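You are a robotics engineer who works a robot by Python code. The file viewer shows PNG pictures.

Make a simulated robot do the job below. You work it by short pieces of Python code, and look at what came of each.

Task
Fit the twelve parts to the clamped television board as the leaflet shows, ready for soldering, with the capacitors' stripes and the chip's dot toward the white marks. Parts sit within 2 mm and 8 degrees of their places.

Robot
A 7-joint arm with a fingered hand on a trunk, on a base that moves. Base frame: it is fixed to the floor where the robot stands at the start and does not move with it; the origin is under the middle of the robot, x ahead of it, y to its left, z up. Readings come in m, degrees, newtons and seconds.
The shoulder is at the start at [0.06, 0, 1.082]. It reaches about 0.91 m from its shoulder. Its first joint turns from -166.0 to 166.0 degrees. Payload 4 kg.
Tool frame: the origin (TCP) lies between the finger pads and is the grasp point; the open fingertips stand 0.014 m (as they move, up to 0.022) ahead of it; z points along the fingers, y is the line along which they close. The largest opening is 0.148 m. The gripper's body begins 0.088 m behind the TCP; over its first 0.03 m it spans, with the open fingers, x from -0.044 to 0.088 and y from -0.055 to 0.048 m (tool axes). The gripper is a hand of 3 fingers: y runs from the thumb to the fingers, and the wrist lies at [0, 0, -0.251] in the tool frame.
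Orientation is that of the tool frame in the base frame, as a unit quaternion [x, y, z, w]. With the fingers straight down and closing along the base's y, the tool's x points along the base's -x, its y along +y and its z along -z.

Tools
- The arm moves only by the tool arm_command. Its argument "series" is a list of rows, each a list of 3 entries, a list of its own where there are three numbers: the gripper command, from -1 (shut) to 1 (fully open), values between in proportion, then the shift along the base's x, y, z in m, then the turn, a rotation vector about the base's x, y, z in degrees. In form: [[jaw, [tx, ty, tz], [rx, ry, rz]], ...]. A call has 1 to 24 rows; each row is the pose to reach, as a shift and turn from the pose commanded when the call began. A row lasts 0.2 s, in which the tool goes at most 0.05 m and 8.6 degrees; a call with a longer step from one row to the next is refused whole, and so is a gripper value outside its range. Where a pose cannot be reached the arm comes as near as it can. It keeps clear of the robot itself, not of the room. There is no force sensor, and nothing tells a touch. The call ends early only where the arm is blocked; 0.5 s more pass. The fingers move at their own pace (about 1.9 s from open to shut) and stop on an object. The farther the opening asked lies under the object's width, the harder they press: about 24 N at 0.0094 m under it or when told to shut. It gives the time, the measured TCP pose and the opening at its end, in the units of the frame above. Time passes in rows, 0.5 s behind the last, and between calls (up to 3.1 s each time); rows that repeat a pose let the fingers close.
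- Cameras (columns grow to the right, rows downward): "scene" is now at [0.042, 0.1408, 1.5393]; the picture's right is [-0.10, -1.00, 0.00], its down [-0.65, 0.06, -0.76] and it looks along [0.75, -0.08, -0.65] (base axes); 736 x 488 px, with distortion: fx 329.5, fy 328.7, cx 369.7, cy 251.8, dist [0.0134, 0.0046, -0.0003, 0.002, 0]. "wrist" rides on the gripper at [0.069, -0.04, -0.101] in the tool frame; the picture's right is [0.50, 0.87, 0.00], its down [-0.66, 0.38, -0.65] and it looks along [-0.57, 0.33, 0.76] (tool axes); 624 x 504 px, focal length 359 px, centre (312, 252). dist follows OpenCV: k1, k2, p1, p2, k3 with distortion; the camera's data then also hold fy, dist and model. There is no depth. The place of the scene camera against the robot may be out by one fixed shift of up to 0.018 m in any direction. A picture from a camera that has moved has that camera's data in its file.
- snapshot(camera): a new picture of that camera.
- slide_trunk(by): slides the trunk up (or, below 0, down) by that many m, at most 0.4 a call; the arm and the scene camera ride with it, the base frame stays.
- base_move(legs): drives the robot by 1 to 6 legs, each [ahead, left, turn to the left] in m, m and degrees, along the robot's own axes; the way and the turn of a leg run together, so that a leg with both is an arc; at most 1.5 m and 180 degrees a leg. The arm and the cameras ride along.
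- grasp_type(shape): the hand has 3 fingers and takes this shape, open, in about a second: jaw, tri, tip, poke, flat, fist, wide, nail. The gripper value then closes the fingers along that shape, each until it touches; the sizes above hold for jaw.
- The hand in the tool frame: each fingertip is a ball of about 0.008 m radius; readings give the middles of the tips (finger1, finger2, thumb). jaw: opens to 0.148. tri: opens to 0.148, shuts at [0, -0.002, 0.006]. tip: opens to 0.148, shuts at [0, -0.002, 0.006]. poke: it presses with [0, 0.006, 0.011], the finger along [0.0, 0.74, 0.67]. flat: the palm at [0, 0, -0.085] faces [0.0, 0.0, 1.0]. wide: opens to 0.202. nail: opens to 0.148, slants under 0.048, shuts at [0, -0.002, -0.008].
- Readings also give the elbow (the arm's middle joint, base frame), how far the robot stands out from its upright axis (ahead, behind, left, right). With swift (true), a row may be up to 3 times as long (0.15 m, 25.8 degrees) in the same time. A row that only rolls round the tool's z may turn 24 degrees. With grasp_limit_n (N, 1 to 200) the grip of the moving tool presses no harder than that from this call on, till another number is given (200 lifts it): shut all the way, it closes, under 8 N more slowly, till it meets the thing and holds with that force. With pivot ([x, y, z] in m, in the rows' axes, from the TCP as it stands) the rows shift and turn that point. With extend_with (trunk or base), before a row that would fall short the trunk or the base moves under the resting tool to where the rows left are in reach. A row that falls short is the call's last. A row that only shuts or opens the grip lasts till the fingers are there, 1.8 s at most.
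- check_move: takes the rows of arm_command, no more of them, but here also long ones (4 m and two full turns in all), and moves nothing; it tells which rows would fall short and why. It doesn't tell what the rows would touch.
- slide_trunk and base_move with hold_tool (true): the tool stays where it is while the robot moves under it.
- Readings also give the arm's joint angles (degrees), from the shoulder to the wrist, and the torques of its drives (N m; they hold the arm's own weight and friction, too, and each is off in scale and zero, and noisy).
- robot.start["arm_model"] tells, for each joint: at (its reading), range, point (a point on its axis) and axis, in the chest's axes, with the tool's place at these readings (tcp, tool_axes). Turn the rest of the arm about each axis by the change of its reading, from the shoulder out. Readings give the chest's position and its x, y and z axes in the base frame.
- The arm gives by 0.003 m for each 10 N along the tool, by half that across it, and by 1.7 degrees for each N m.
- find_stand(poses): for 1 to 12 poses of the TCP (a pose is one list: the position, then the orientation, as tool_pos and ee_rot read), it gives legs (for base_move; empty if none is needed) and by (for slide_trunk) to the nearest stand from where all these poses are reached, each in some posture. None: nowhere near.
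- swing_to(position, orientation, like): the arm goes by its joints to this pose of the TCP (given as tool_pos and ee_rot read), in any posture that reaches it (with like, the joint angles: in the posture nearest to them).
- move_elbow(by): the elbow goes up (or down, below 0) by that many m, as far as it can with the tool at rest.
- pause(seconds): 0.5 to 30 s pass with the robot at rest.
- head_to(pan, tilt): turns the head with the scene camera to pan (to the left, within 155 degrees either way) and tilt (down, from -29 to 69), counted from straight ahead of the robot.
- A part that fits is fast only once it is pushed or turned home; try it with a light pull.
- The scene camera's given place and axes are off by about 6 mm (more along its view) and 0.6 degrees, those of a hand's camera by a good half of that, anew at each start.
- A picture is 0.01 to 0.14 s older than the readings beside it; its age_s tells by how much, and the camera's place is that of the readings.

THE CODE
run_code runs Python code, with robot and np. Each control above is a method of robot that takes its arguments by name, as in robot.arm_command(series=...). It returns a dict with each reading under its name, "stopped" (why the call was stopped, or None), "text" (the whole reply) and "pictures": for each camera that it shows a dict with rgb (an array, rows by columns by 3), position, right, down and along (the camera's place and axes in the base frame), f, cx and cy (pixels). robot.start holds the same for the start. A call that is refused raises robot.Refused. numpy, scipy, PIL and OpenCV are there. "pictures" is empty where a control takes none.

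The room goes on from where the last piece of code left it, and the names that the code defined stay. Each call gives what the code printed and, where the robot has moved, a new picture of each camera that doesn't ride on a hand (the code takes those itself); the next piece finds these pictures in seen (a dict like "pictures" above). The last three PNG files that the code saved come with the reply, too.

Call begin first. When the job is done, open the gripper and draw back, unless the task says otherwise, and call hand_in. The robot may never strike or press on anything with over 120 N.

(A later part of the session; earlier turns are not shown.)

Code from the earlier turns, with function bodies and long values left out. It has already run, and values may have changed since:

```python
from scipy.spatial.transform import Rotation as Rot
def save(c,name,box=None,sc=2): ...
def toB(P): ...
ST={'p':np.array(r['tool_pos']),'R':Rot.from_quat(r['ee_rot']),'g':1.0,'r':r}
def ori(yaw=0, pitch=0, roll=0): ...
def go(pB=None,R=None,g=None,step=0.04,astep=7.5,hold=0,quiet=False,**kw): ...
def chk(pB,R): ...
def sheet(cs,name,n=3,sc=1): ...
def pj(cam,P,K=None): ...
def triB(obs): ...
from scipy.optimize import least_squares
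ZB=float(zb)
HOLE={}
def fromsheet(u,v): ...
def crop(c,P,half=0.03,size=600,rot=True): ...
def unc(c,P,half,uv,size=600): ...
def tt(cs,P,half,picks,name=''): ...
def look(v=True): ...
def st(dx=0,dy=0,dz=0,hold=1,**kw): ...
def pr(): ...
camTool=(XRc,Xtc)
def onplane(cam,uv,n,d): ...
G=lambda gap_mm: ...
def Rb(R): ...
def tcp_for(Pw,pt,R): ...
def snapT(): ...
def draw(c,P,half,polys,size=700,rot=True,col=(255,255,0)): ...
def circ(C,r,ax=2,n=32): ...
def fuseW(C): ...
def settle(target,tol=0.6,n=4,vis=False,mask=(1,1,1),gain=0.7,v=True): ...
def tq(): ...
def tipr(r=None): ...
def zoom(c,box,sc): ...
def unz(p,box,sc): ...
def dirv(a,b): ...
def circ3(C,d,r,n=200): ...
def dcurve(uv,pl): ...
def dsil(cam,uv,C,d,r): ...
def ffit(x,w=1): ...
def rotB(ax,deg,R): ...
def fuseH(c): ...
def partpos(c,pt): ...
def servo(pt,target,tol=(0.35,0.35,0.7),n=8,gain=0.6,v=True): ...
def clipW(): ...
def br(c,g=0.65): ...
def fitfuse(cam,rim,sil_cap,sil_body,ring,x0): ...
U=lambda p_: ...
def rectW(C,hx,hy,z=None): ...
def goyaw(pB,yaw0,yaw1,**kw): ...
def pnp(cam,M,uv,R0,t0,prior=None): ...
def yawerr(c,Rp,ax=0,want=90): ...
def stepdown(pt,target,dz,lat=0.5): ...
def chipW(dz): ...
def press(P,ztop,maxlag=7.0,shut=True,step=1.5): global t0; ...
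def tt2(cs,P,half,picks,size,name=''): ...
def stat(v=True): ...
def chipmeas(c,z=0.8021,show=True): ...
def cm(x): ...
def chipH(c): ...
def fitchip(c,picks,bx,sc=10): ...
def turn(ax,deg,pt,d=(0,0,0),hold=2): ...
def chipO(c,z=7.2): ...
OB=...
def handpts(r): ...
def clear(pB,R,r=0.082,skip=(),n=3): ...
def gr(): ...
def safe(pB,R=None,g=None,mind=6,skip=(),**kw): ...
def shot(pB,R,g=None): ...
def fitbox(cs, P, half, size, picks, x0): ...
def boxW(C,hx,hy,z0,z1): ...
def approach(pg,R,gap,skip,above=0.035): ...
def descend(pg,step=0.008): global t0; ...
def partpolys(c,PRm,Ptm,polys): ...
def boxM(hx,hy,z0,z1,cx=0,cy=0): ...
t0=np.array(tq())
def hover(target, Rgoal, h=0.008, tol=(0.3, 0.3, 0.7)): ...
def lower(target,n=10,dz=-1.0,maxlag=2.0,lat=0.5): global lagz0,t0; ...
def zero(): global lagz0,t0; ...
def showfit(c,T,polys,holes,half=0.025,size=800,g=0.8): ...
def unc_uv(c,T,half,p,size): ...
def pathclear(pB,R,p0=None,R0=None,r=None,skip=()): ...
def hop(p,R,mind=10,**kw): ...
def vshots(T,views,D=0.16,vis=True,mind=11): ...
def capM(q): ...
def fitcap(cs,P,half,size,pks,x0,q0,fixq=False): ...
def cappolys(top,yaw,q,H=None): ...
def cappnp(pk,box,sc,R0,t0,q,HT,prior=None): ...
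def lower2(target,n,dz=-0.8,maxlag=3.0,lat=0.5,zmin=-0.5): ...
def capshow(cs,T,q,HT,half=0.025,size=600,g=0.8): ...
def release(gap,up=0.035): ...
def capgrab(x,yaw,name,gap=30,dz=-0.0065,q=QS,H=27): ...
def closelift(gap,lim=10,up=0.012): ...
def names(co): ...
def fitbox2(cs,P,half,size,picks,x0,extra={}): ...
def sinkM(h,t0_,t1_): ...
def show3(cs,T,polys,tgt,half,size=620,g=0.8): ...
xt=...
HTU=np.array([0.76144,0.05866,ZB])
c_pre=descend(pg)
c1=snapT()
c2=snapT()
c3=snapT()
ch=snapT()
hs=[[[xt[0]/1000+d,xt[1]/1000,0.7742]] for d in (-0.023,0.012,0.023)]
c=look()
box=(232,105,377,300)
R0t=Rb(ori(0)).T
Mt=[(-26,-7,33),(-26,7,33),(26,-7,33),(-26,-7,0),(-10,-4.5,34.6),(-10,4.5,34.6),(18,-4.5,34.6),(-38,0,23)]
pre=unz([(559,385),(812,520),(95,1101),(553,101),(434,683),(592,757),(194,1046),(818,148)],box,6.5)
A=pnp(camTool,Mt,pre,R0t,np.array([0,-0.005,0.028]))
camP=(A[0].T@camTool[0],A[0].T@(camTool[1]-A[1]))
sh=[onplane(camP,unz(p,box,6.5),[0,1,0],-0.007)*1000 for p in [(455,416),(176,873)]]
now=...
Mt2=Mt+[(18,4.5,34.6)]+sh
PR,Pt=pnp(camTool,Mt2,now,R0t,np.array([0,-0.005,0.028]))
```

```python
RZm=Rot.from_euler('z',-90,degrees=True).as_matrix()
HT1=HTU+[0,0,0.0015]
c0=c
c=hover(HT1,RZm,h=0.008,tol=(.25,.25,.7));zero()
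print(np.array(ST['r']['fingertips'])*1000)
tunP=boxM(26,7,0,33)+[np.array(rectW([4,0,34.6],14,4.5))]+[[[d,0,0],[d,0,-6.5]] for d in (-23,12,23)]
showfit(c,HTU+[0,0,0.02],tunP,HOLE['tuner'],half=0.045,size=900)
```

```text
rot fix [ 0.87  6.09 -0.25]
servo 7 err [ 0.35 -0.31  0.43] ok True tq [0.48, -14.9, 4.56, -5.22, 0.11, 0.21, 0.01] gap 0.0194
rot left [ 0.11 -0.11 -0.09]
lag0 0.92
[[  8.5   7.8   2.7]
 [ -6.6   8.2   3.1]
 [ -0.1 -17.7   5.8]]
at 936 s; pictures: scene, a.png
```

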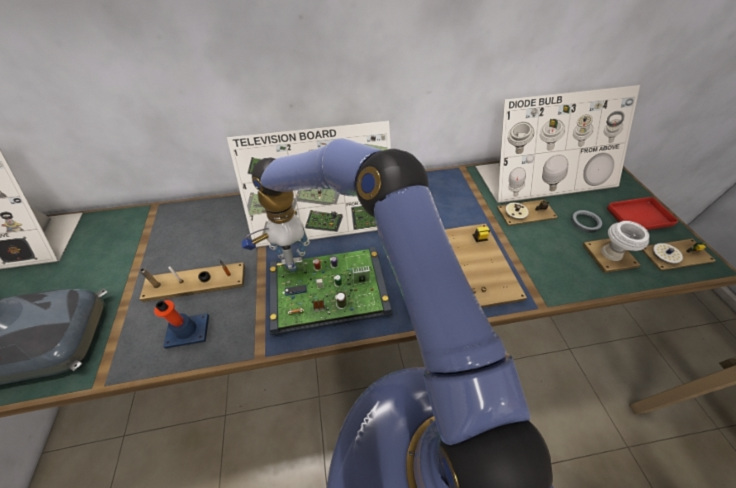

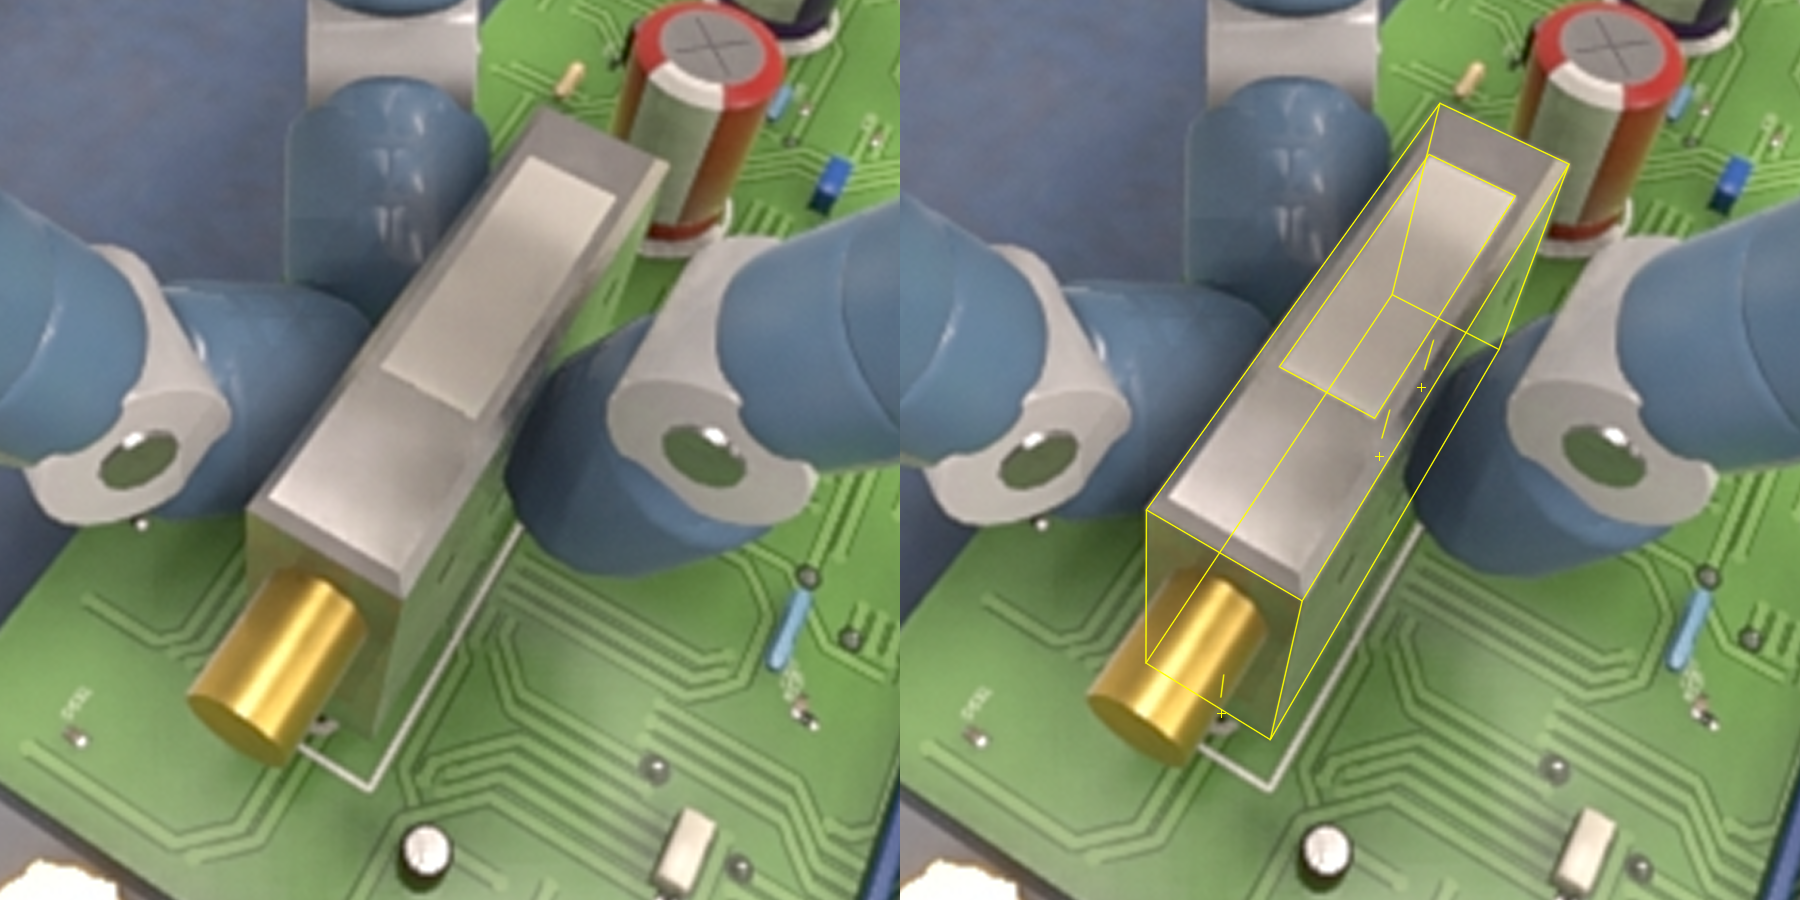

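```python
LOG=[c]
c=lower2(HT1,15,maxlag=3.5,zmin=-1.5)
def show3(cs,T,polys,tgt,half,Rg=np.eye(3),size=620,g=0.8):
    ims=[draw(br(k,g),T,half,partpolys(k,PR,Pt,polys),size) for k in cs]
    ims+=[draw(br(k,g),T,half,[np.array(p,float)/1000@Rg.T+tgt for p in polys],size,col=(0,255,255)) for k in cs]
    sheet(ims,'a.png',len(cs))
show3([LOG[-5],LOG[-3],LOG[-1]],HTU+[0,0,0.018],tunP[:7],HT1,0.045,RZm)
```

```text
part [ 0.65 -0.11  7.45] lag [ 1.2 -1.6  0.7] dq [ 0.1 -0.2  0.   0.1  0.   0. ] (array([11.5, 10.5, 17.7]), array([2.7, 3.1, 5.8]), 0.0194)
part [-0.22  0.23  7.11] lag [ 0.6 -1.3  1.2] dq [ 0.2 -0.2 -0.1  0.5 -0.  -0.1] (array([11.5, 10.5, 17.7]), array([2.7, 3.1, 5.8]), 0.0194)
part [-0.22 -0.63  6.25] lag [ 0.5 -2.1  1.1] dq [-0.   0.4 -0.1  0.  -0.  -0.1] (array([11.5, 10.5, 17.7]), array([2.7, 3.1, 5.8]), 0.0194)
part [-0.64 -0.24  5.17] lag [-0.  -2.   0.9] dq [-0.1  0.3 -0.2  0.   0.   0. ] (array([11.5, 10.5, 17.7]), array([2.7, 3.1, 5.8]), 0.0194)
part [-0.25  0.76  4.49] lag [ 0.1 -1.1  1. ] dq [ 0.  -0.1  0.   0.5  0.  -0.2] (array([11.5, 10.5, 17.7]), array([2.7, 3.1, 5.8]), 0.0197)
part [-0.13  0.8   3.04] lag [ 0.1 -0.7  0.3] dq [-0.2  0.2 -0.   0.2  0.  -0.3] (array([11.5, 10.5, 17.7]), array([2.7, 3.1, 5.8]), 0.0196)
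part [-0.13  0.83  3.04] lag [ 0.  -0.3  1.1] dq [-0.   0.   0.1  0.3  0.1 -0.2] (array([11.5, 10.5, 17.7]), array([2.7, 3.1, 5.8]), 0.0196)
part [-0.15  0.03  1.53] lag [-0.1 -0.7  0.4] dq [ 0.2  0.1 -0.   0.4  0.  -0. ] (array([11.5, 10.7, 17.7]), array([2.7, 2.6, 5.8]), 0.0196)
part [0.11 0.22 0.66] lag [ 0.1 -0.5  0.3] dq [-0.   0.3 -0.2  0.  -0.  -0.1] (array([11.5, 10.7, 17.7]), array([2.7, 2.6, 5.8]), 0.0196)
part [ 0.1  0.4 -0.3] lag [ 0.2 -0.2  0.2] dq [ 0.2  0.6 -0.3  0.1 -0.1 -0.1] (array([11.5, 10.4, 17.7]), array([2.7, 3.2, 5.8]), 0.0196)
part [ 0.09  0.38 -0.32] lag [ 0.2 -0.   1. ] dq [ 0.2  0.5 -0.4  0.5 -0.2 -0.2] (array([11.5, 10.4, 17.7]), array([2.7, 3.2, 5.8]), 0.0196)
part [ 0.03 -0.03 -0.44] lag [ 0.2 -0.2  1.6] dq [ 0.6  1.1 -1.   1.2 -0.2 -0. ] (array([11.5,  9.5, 17.7]), array([2.7, 2.2, 5.8]), 0.0196)
part [ 0.01 -0.32 -0.67] lag [ 0.2 -0.6  2.2] dq [ 0.8  2.3 -1.7  1.5 -0.4  0.1] (array([11.5,  9.5, 17.7]), array([2.7, 2.2, 5.8]), 0.0196)
part [ 0.03 -0.15 -0.79] lag [ 0.2 -0.5  2.9] dq [ 0.3  2.2 -1.3  1.1 -0.3 -0.3] (array([11.5,  9.5, 17.7]), array([2.7, 2.2, 5.8]), 0.0196)
part [ 0.03 -0.03 -1.14] lag [ 0.2 -0.5  3.3] dq [ 0.2  2.8 -1.3  1.4 -0.3 -0.5] (array([ 9.6,  9.5, 17.7]), array([2.5, 2.2, 5.8]), 0.0195)
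at 945 s; pictures: scene, a.png
```

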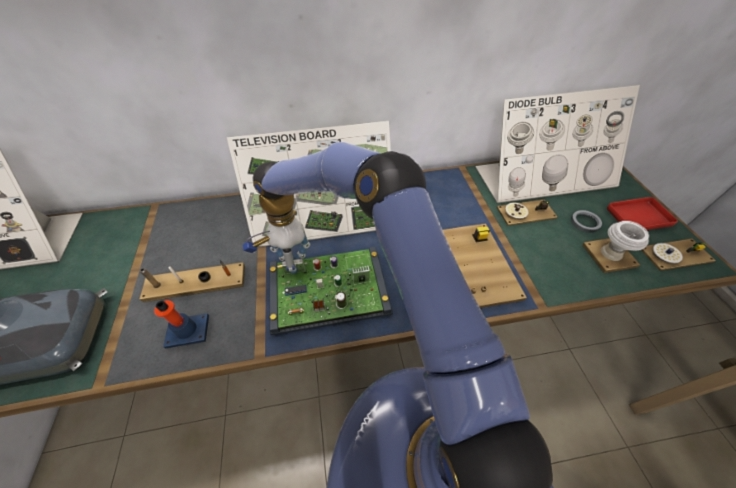

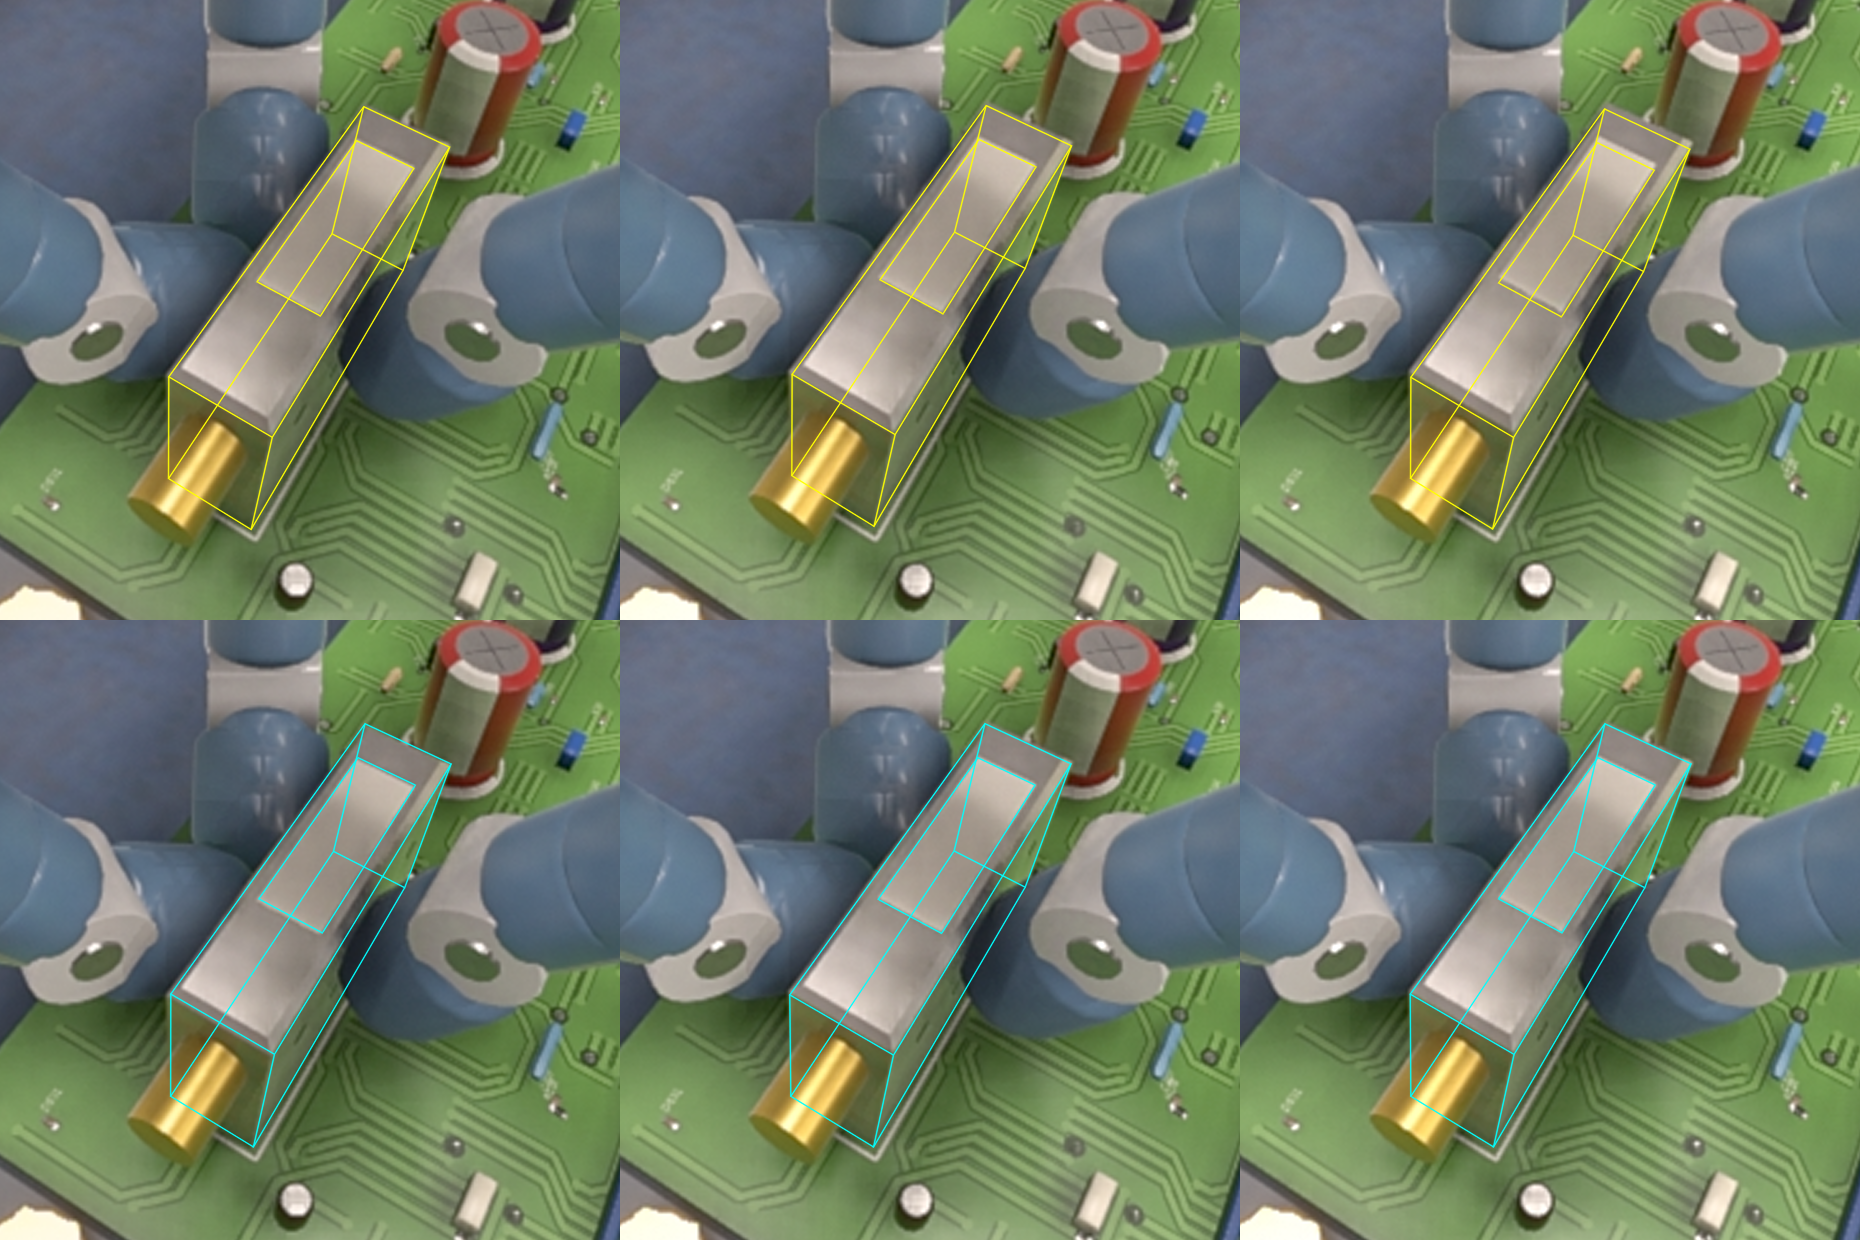

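```python
go(g=G(22),hold=4,quiet=True)
c3=release(44,up=0.04)
OB['tuner']=(HTU[0],HTU[1]+0.006,0.007,0.032,ZB+0.0365)
go(toB(ST['p'])+[0,0,0.015],g=G(60),hold=2,quiet=True)
cs=vshots(HTU+[0,0,0.018],[(-120,10),(-50,20),(30,20)],D=0.17)
sp=[np.array(p,float)/1000@RZm.T+HT1 for p in tunP[:7]]
sheet([crop(br(k,0.8),HTU+[0,0,0.018],0.045,620)[0] for k in cs]+[draw(br(k,0.8),HTU+[0,0,0.018],0.045,sp,620,col=(0,255,255)) for k in cs],'a.png',3)
```

```text
loc n 482 med 0.09 tool [767.97  58.69 854.14] vs read [0.89 0.22 0.24] vs cmd [0.57 0.01 1.42] [ 0.07 -0.21  0.01]
loc n 445 med 0.11 tool [762.22  59.05 862.42] vs read [-0.32 -0.67  0.32] vs cmd [-0.05 -0.78  0.42] [-0.06  0.04  0.04]
loc n 292 med 0.1 tool [755.8   66.32 861.79] vs read [0.22 0.71 0.89] vs cmd [ 1.14 -0.64  0.85] [ 0.18  0.06 -0.04]
loc n 171 med 0.12 tool [752.83  52.4  861.8 ] vs read [-0.89  0.27 -0.1 ] vs cmd [ 0.75 -1.02  0.86] [-0.19 -0.28  0.04]
at 959 s; pictures: scene, a.png
```

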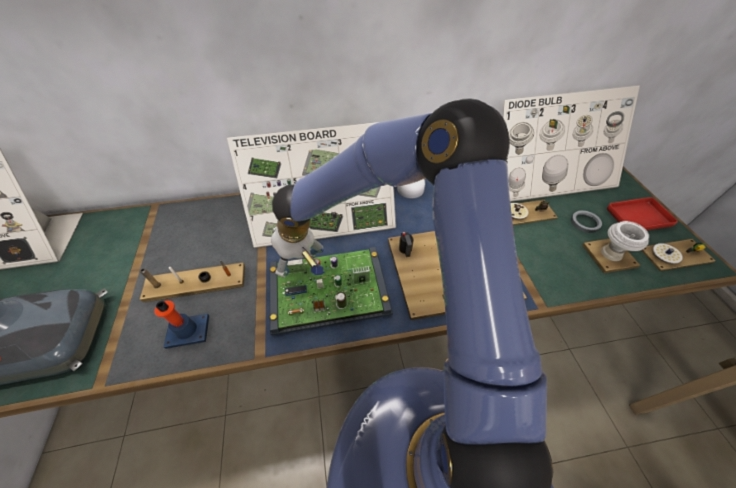

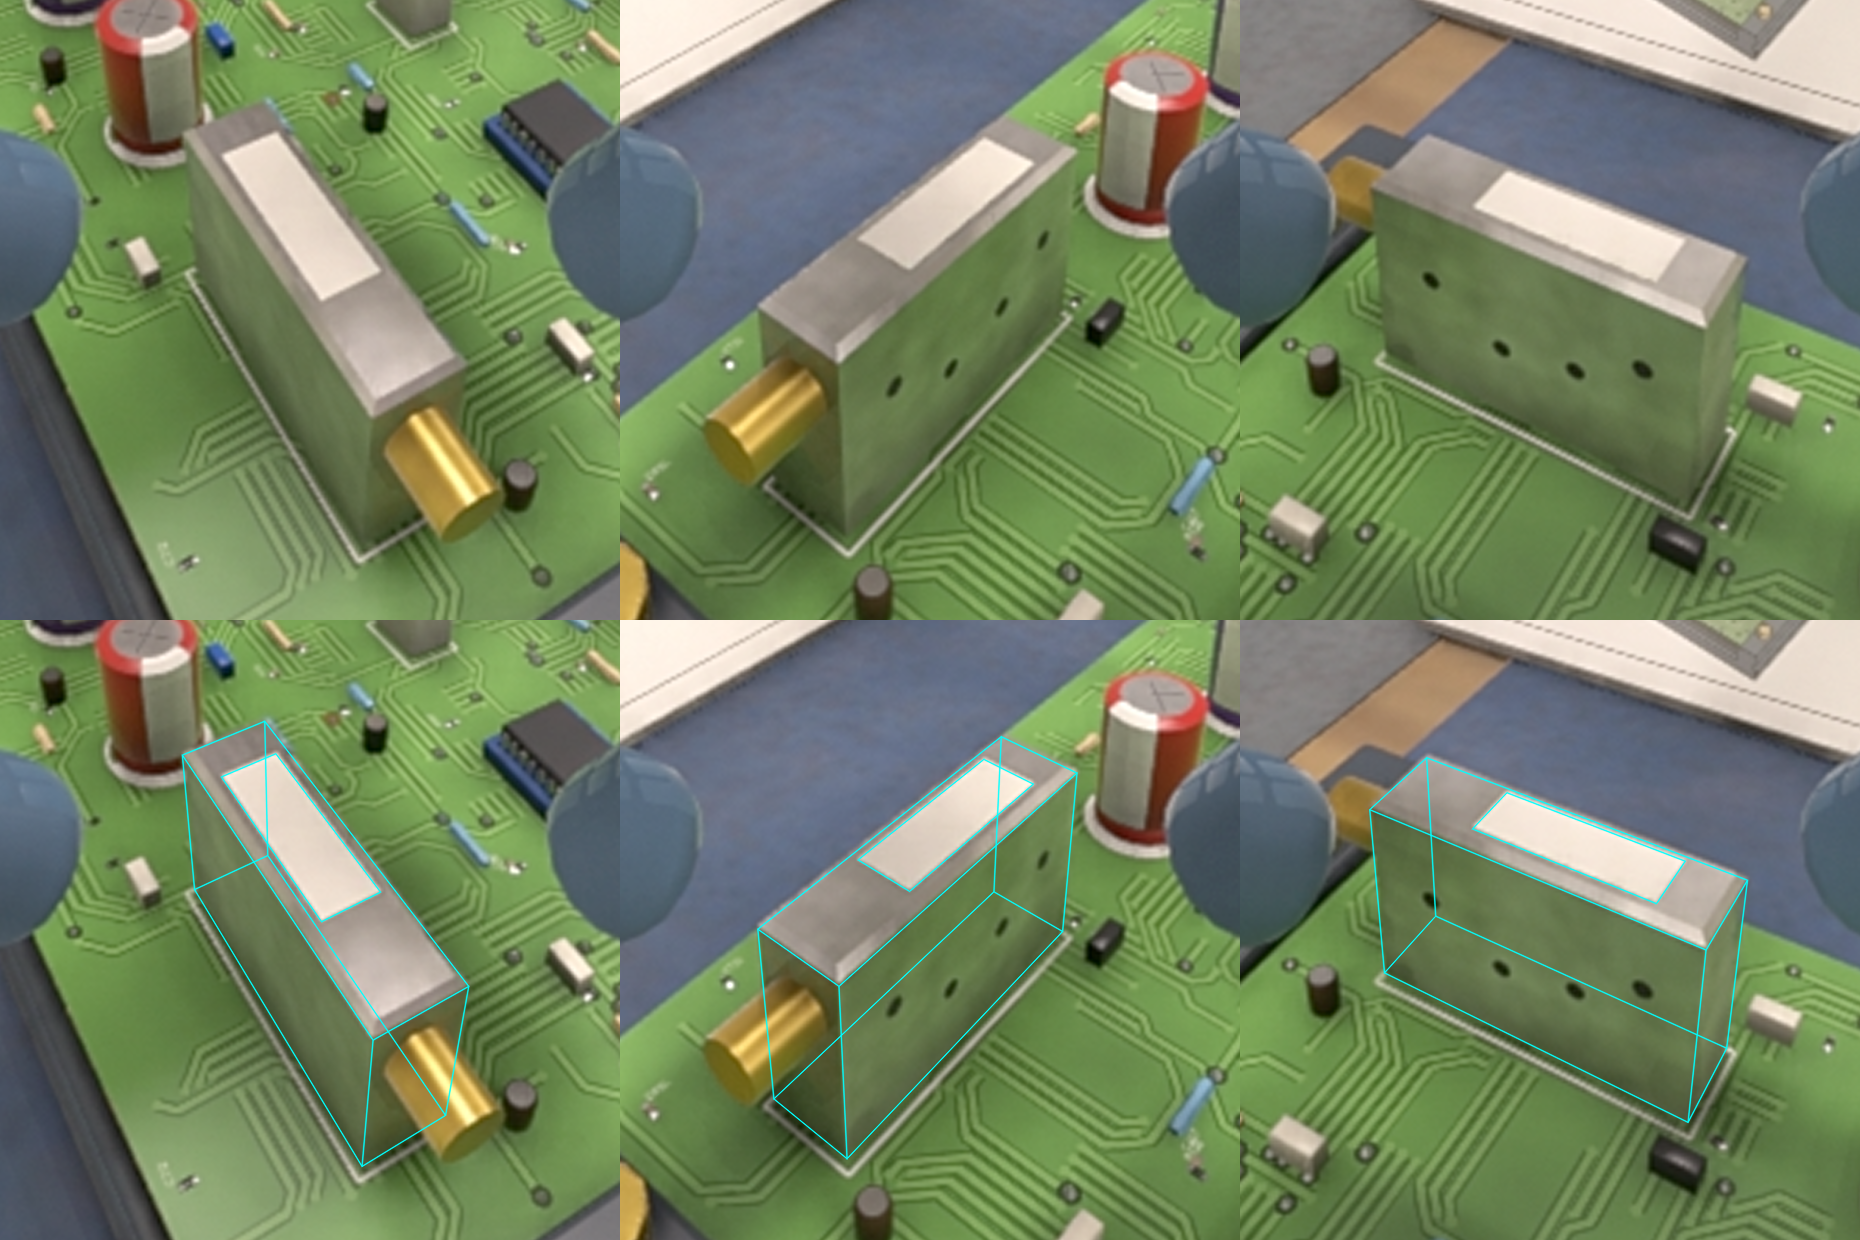

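```python
hop(HTU+[0,0,0.08],ori(-30));hop(HTU+[0,0,0.08],ori(-90))
c4=press(HTU+[0.002,0,0],ZB+0.036,maxlag=6,step=1.5)
go(toB(ST['p'])+[0,0,0.05],g=G(60),step=0.02,quiet=True)
safe(np.array([0.75,-0.2,0.92]),ori(-90),G(70),quiet=True)
FL=np.array([0.79,-0.250,0.802])
cs=vshots(FL,[(-130,12),(-55,20),(35,20),(100,12)],D=0.175,vis=False)
sheet([crop(br(c,0.55),FL,0.052,800)[0] for c in cs],'b.png',2)
```

```text
servo 3 err [-0.67 -0.64  0.75] ok True tq [0.69, -14.22, 4.01, -5.02, 0.0, -0.05, 0.0] gap 0.0001
tipz 827.24 xy [-0.5 -0.5] lag -0.4 dq2 1.3 True
tipz 827.08 xy [-0.5 -0.5] lag 1.0 dq2 1.6 True
tipz 826.85 xy [-0.3 -0.5] lag 2.2 dq2 3.0 True
tipz 826.76 xy [-0.6 -0.7] lag 3.7 dq2 4.3 True
tipz 826.58 xy [-0.6 -0.9] lag 5.0 dq2 5.2 True
tipz 826.47 xy [-0.5 -1. ] lag 6.4 dq2 5.9 True
at 989 s; pictures: scene, b.png
```

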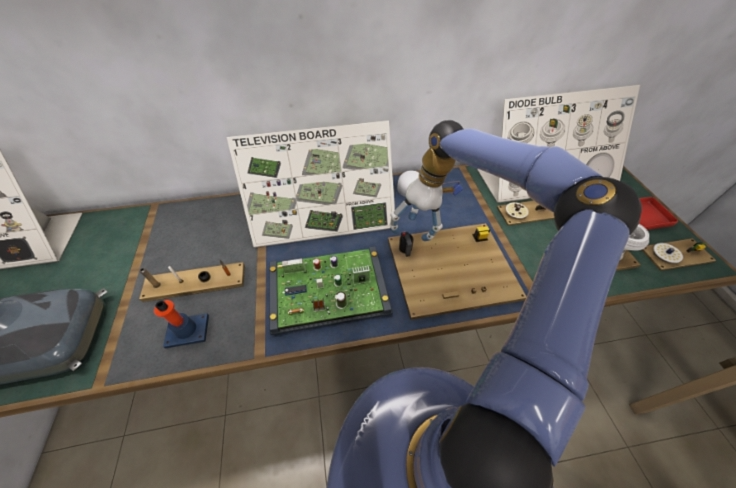

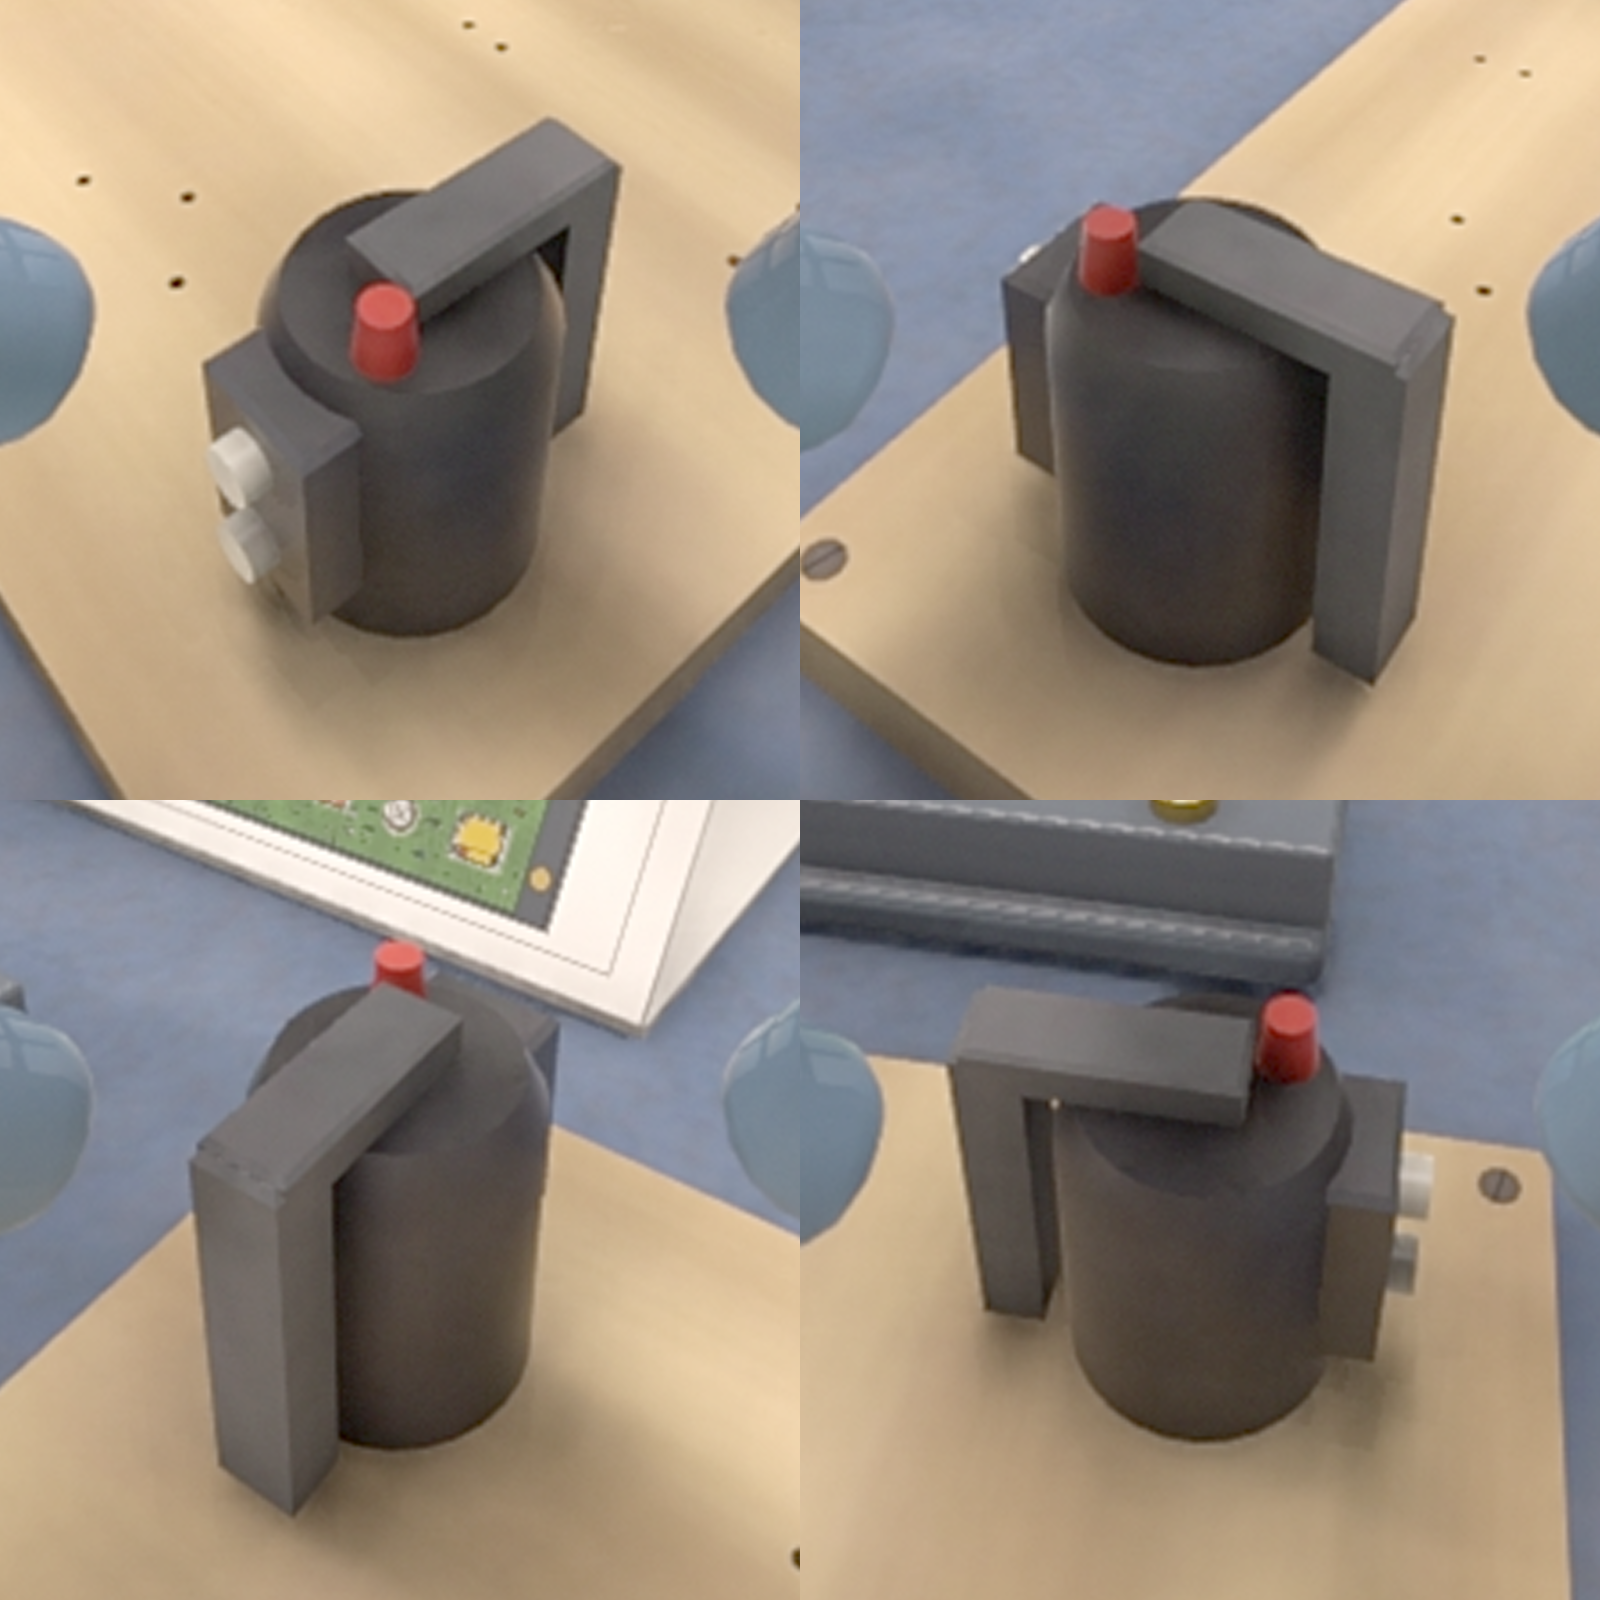

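```python
def bundle(cs,P,half,size,pts,sig=0.7):
    n=len(cs);ks=list(pts)
    X0=[triB([unc(c,P,half,w,size) for c,w in zip(cs,pts[k]) if w is not None])[0]*1000 for k in ks]
    def f(x):
        o=[]
        for j,c in enumerate(cs):
            cam=(c['cam'][0],c['cam'][1]+x[3*j:3*j+3]/1000)
            for i,k in enumerate(ks):
                if pts[k][j] is not None: o+=list((pj(cam,x[3*n+3*i:3*n+3*i+3]/1000)-unc(c,P,half,pts[k][j],size)[1])/0.4)
        return np.r_[o,x[:3*n]/sig]
    s=least_squares(f,np.r_[np.zeros(3*n),np.ravel(X0)],loss='soft_l1');x=s.x
    print('off',x[:3*n].round(1),'res',(np.abs(s.fun[:-3*n]).max()*.4).round(2))
    cs2=[dict(c,cam=(c['cam'][0],c['cam'][1]+x[3*j:3*j+3]/1000)) for j,c in enumerate(cs)]
    return {k:x[3*n+3*i:3*n+3*i+3] for i,k in enumerate(ks)},cs2
fp={'P1':[(622,167),(603,378),(190,363),None],'P2':[None,(655,316),(278,405),(150,262)],'P3':[(585,413),(574,686),(218,665),None],'P4':[None,(615,621),(294,717),(185,509)],
'P6':[None,None,(338,668),(245,519)],'B1':[(346,238),None,(463,220),(448,286)],'B2':[(411,288),(340,247),None,(458,215)],
'F1':[(303,475),(202,279),None,(607,283)],'F2':[(203,361),None,(560,222),(596,406)],'F3':[(313,624),(218,453),None,None],'red':[(385,305),(310,222),(398,157),(490,214)]}
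FP,cs2=bundle(cs,FL,0.052,800,fp)
for k in FP: print(k,(FP[k]-[790,-250,774]).round(2))
rims=[[(335,612),(410,635),(480,617),(527,565)],[(273,595),(330,648),(400,666),(460,655),(508,622)],[(342,636),(405,648),(470,628),(520,578)],[(277,548),(330,617),(405,641),(470,622),(520,568)]]
def f(x):
    o=[]
    for c,c2_,rm in zip(cs,cs2,rims):
        uv=np.array([unc(c,FL,0.052,w,800)[1] for w in rm])
        o+=list(dcurve(uv,pj(c2_['cam'],circ(x[:3]/1000,x[3]/1000,n=200))))
    return o
s=least_squares(f,[792,-250,775,18]);print(s.x-[790,-250,774,0],np.round(s.fun,2))
cyl=s.x
for k,(j,w,n_,d_) in {'hole1':(0,(83,180),0,0),'hole2':(0,(187,197),0,0),'hole3':(0,(177,283),0,0)}.items():
    print(k,onplane(cs2[j]['cam'],unc(cs[j],FL,0.052,w,800)[1],[0,0,1],0.7742)*1000)
```

```text
off [ 0.9  0.2 -0.3  0.5 -0.4  0.3 -0.4  0.1 -0.3 -1.   0.1  0.4] res 2.11
P1 [-30.21   6.69  55.01]
P2 [-30.22  -5.17  55.16]
P3 [-30.48   6.66   3.92]
P4 [-30.4   -5.03   3.28]
P6 [-21.99  -5.36   3.28]
B1 [ 5.03 -4.94 56.75]
B2 [ 4.52  6.29 57.34]
F1 [23.46 10.27 44.85]
F2 [23.35 -9.03 45.4 ]
F3 [23.49 10.48 13.9 ]
red [ 8.6   6.63 58.2 ]
[-0.3551  0.7202  2.9824 18.6164] [0.49 0.02 0.16 0.39 0.62 0.13 0.22 0.41 0.44 0.99 0.34 0.65 0.07 0.07 0.44 1.23 0.29 0.79]
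hole1 [ 791.583 -339.614  774.2  ]
hole2 [ 779.2174 -323.5254  774.2   ]
hole3 [ 791.6103 -307.361   774.2   ]
at 989 s; pictures: none, as the robot has not moved
```

```python
FO=np.array([0.7896,-0.2493,0.7745])
HF=np.array([0.75943,-0.10923,ZB]);print((HOLE['fly']-HF[:2])*1000)
flyP=boxM(4.1,6,3,54.5,cx=-25.9)+[np.array(rectW([-12,0,56.5],17,5.5))]+[circ([0,0,2.5],18.4),circ([0,0,45],18.4)]+[np.array(rectW([20,0,44.7],3.8,9.8))]+[[[9,6,57.7]]]
R=ori(-90)
ptf=np.array([0,0.0065,0.041])
pg=tcp_for(FO,ptf,R);print(pg)
print(clear(pg,R,0.037,('flyT',)),clear(tcp_for(HF,ptf,ori(-180)),ori(-180),0.035,n=5))
print(chk(pg,R)[:100])
hop(pg+[0,0,0.085],ori(0));hop(pg+[0,0,0.085],R)
c=approach(pg,R,58,skip=('flyT',),above=0.045)
pl=[np.array(p,float)/1000+FO for p in flyP]
a0=draw(br(c,0.6),FL+[0,0,0.008],0.055,pl,900)
save(a0,'a.png',sc=1)
```

```text
[[ 12.9961  -6.017 ]
 [ -8.9924  11.0071]
 [ -9.0124 -11.0003]]
[ 0.7831 -0.2493  0.8155]
[(25.5, 'tray'), (37.0, 'table'), (43.2, 'clampR')] [(4.6, 'purple'), (5.5, 'sink'), (25.5, 'board'), (29.0, 'clampR'), (31.4, 'k1')]
every row is in reach
fingertips at the last pose, as now bent (base frame): [[0.812, 0.184, 0.81], 
clear [(25.5, 'tray'), (37.0, 'table'), (43.2, 'clampR')]
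settle 2 [-0.86  0.7   1.  ] cmd-target [-1.78  0.37 -0.84]
at 998 s; pictures: scene, a.png
```

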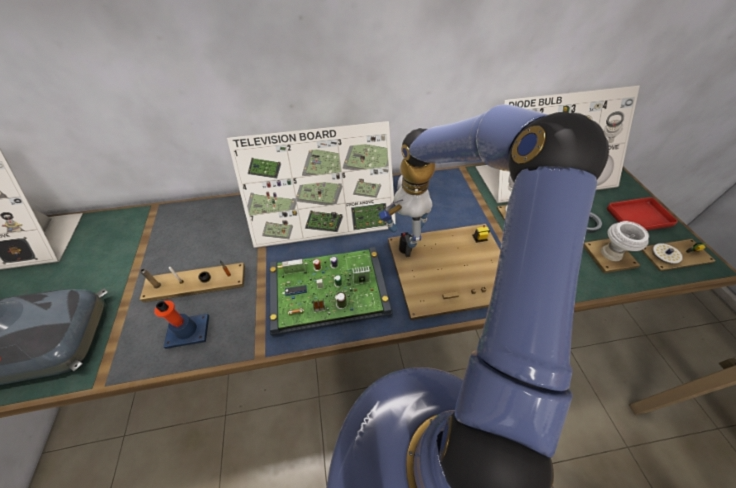

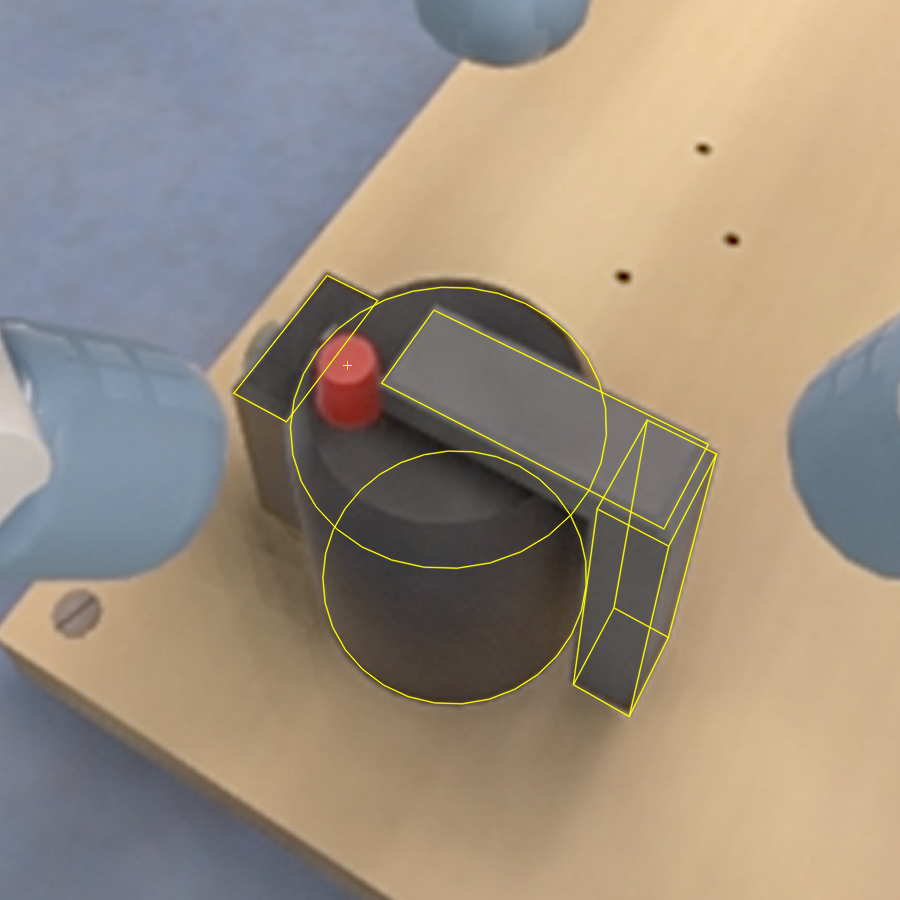

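```python
c_pre=descend(pg);print(c_pre['tool'][1]*1000,tipr())
go(g=G(33),hold=12,quiet=True,grasp_limit_n=12)
c1=snapT();print(tipr(),(np.array(tq())-t0).round(1),c1['tool'][1]*1000);print(np.array(ST['r']['fingertips'])*1000)
sheet([draw(br(k,0.6),FL+[0,0,0.008],0.055,pl,900) for k in (c_pre,c1)],'a.png',2)
```

```text
settle 3 [-2.5   1.67 -0.4 ] cmd-target [-1.88  1.39 -0.62]
dq [-0.  -0.2 -0.1  0.2  0.   0.   0. ]
[ 780.6039 -247.6301  815.1   ] (array([36.8, 37.1, 36.9]), array([6. , 6.1, 5.6]), 0.057)
(array([27.2, 27.9, 27.4]), array([6. , 5.7, 6. ]), 0.042) [-0.1 -0.7  0.4  0.1  0.  -0.2  0. ] [ 780.7348 -247.8114  814.8   ]
[[ 23.3  14.    6. ]
 [-24.   14.3   5.7]
 [  0.3 -27.4   6. ]]
at 1004 s; pictures: scene, a.png
```

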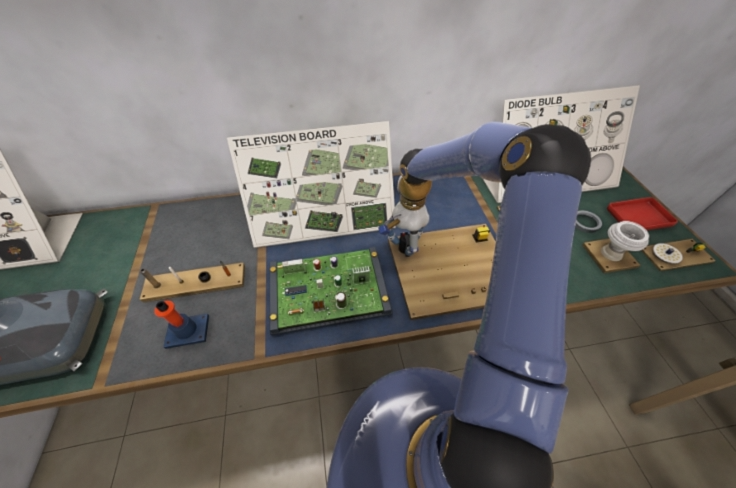

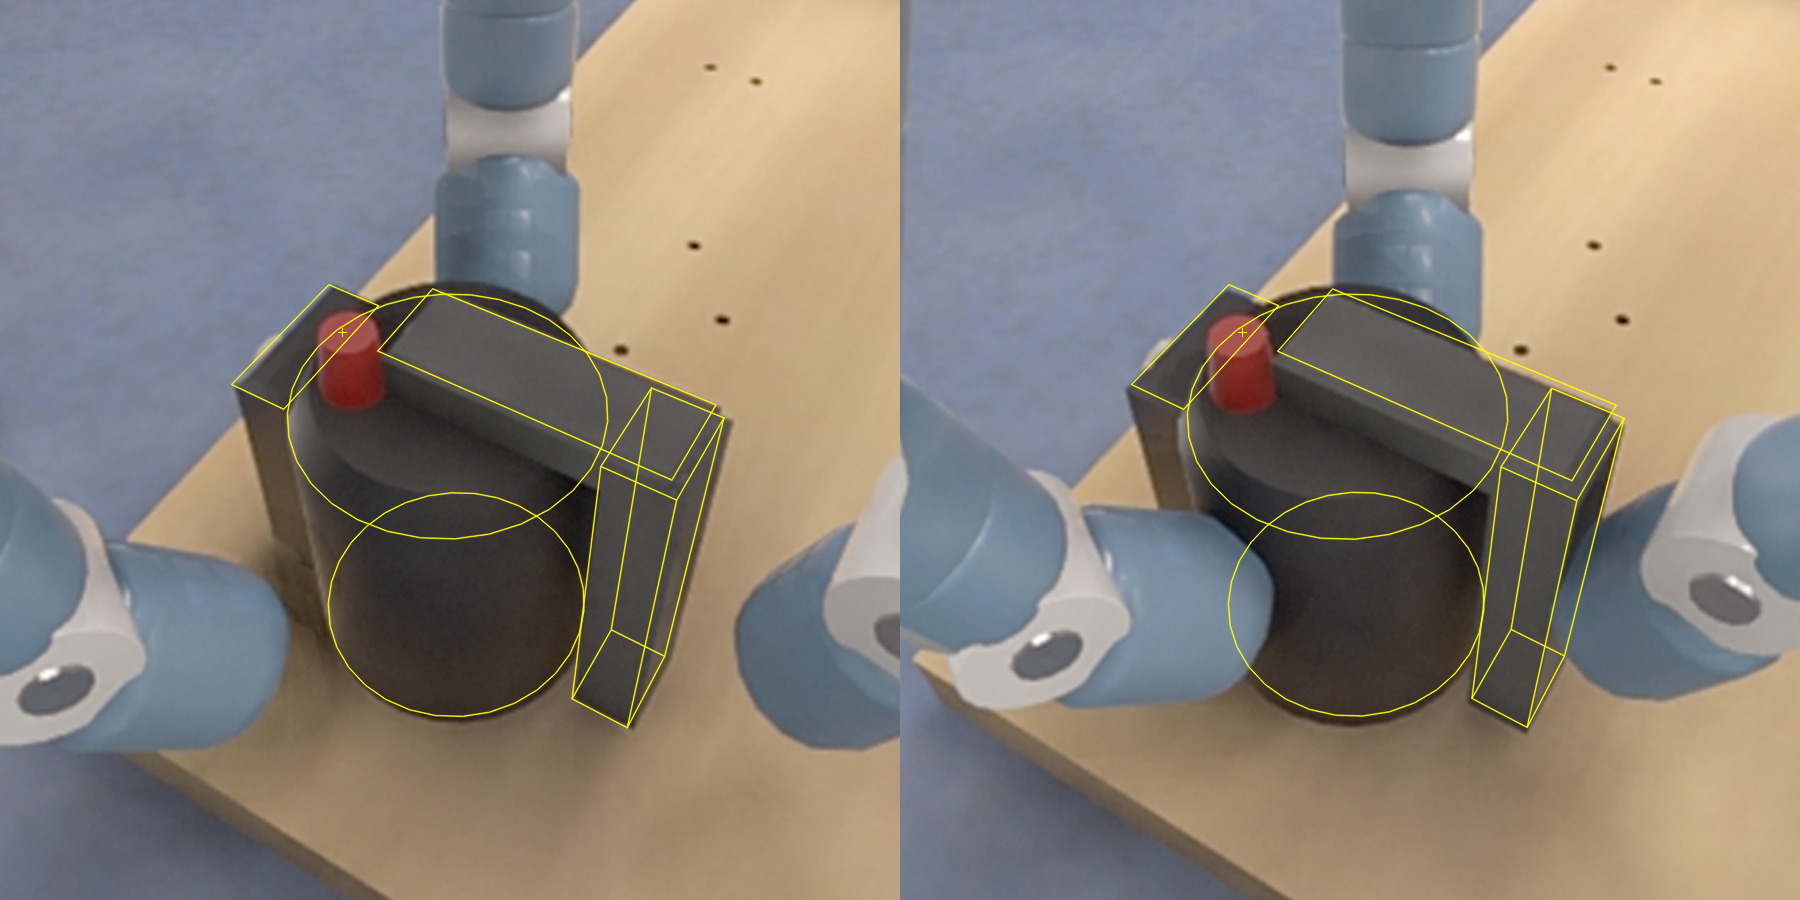

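```python
go(toB(ST['p'])+[0,0,0.004],step=0.002,hold=2,quiet=True)
c2=snapT();print(np.array(ST['r']['fingertips'])*1000,(np.array(tq())-t0).round(1))
go(toB(ST['p'])+[0,0,0.007],step=0.002,hold=3,quiet=True)
c3=snapT();print(np.array(ST['r']['fingertips'])*1000,(np.array(tq())-t0).round(1))
box=(225,120,415,300)
sheet([zoom(br(k,0.6),box,3.4) for k in (c1,c2,c3)],'a.png',3)
```

```text
[[ 23.3  14.    6. ]
 [-23.5  14.5   4.9]
 [ -0.6 -25.5   4.5]] [-0.2 -0.6  0.3 -0.3 -0.   0.   0. ]
[[ 23.3  14.    6. ]
 [-23.5  14.5   4.9]
 [ -0.6 -25.5   4.5]] [-0.  -0.8  0.3 -0.1 -0.  -0.1  0. ]
at 1007 s; pictures: scene, a.png
```

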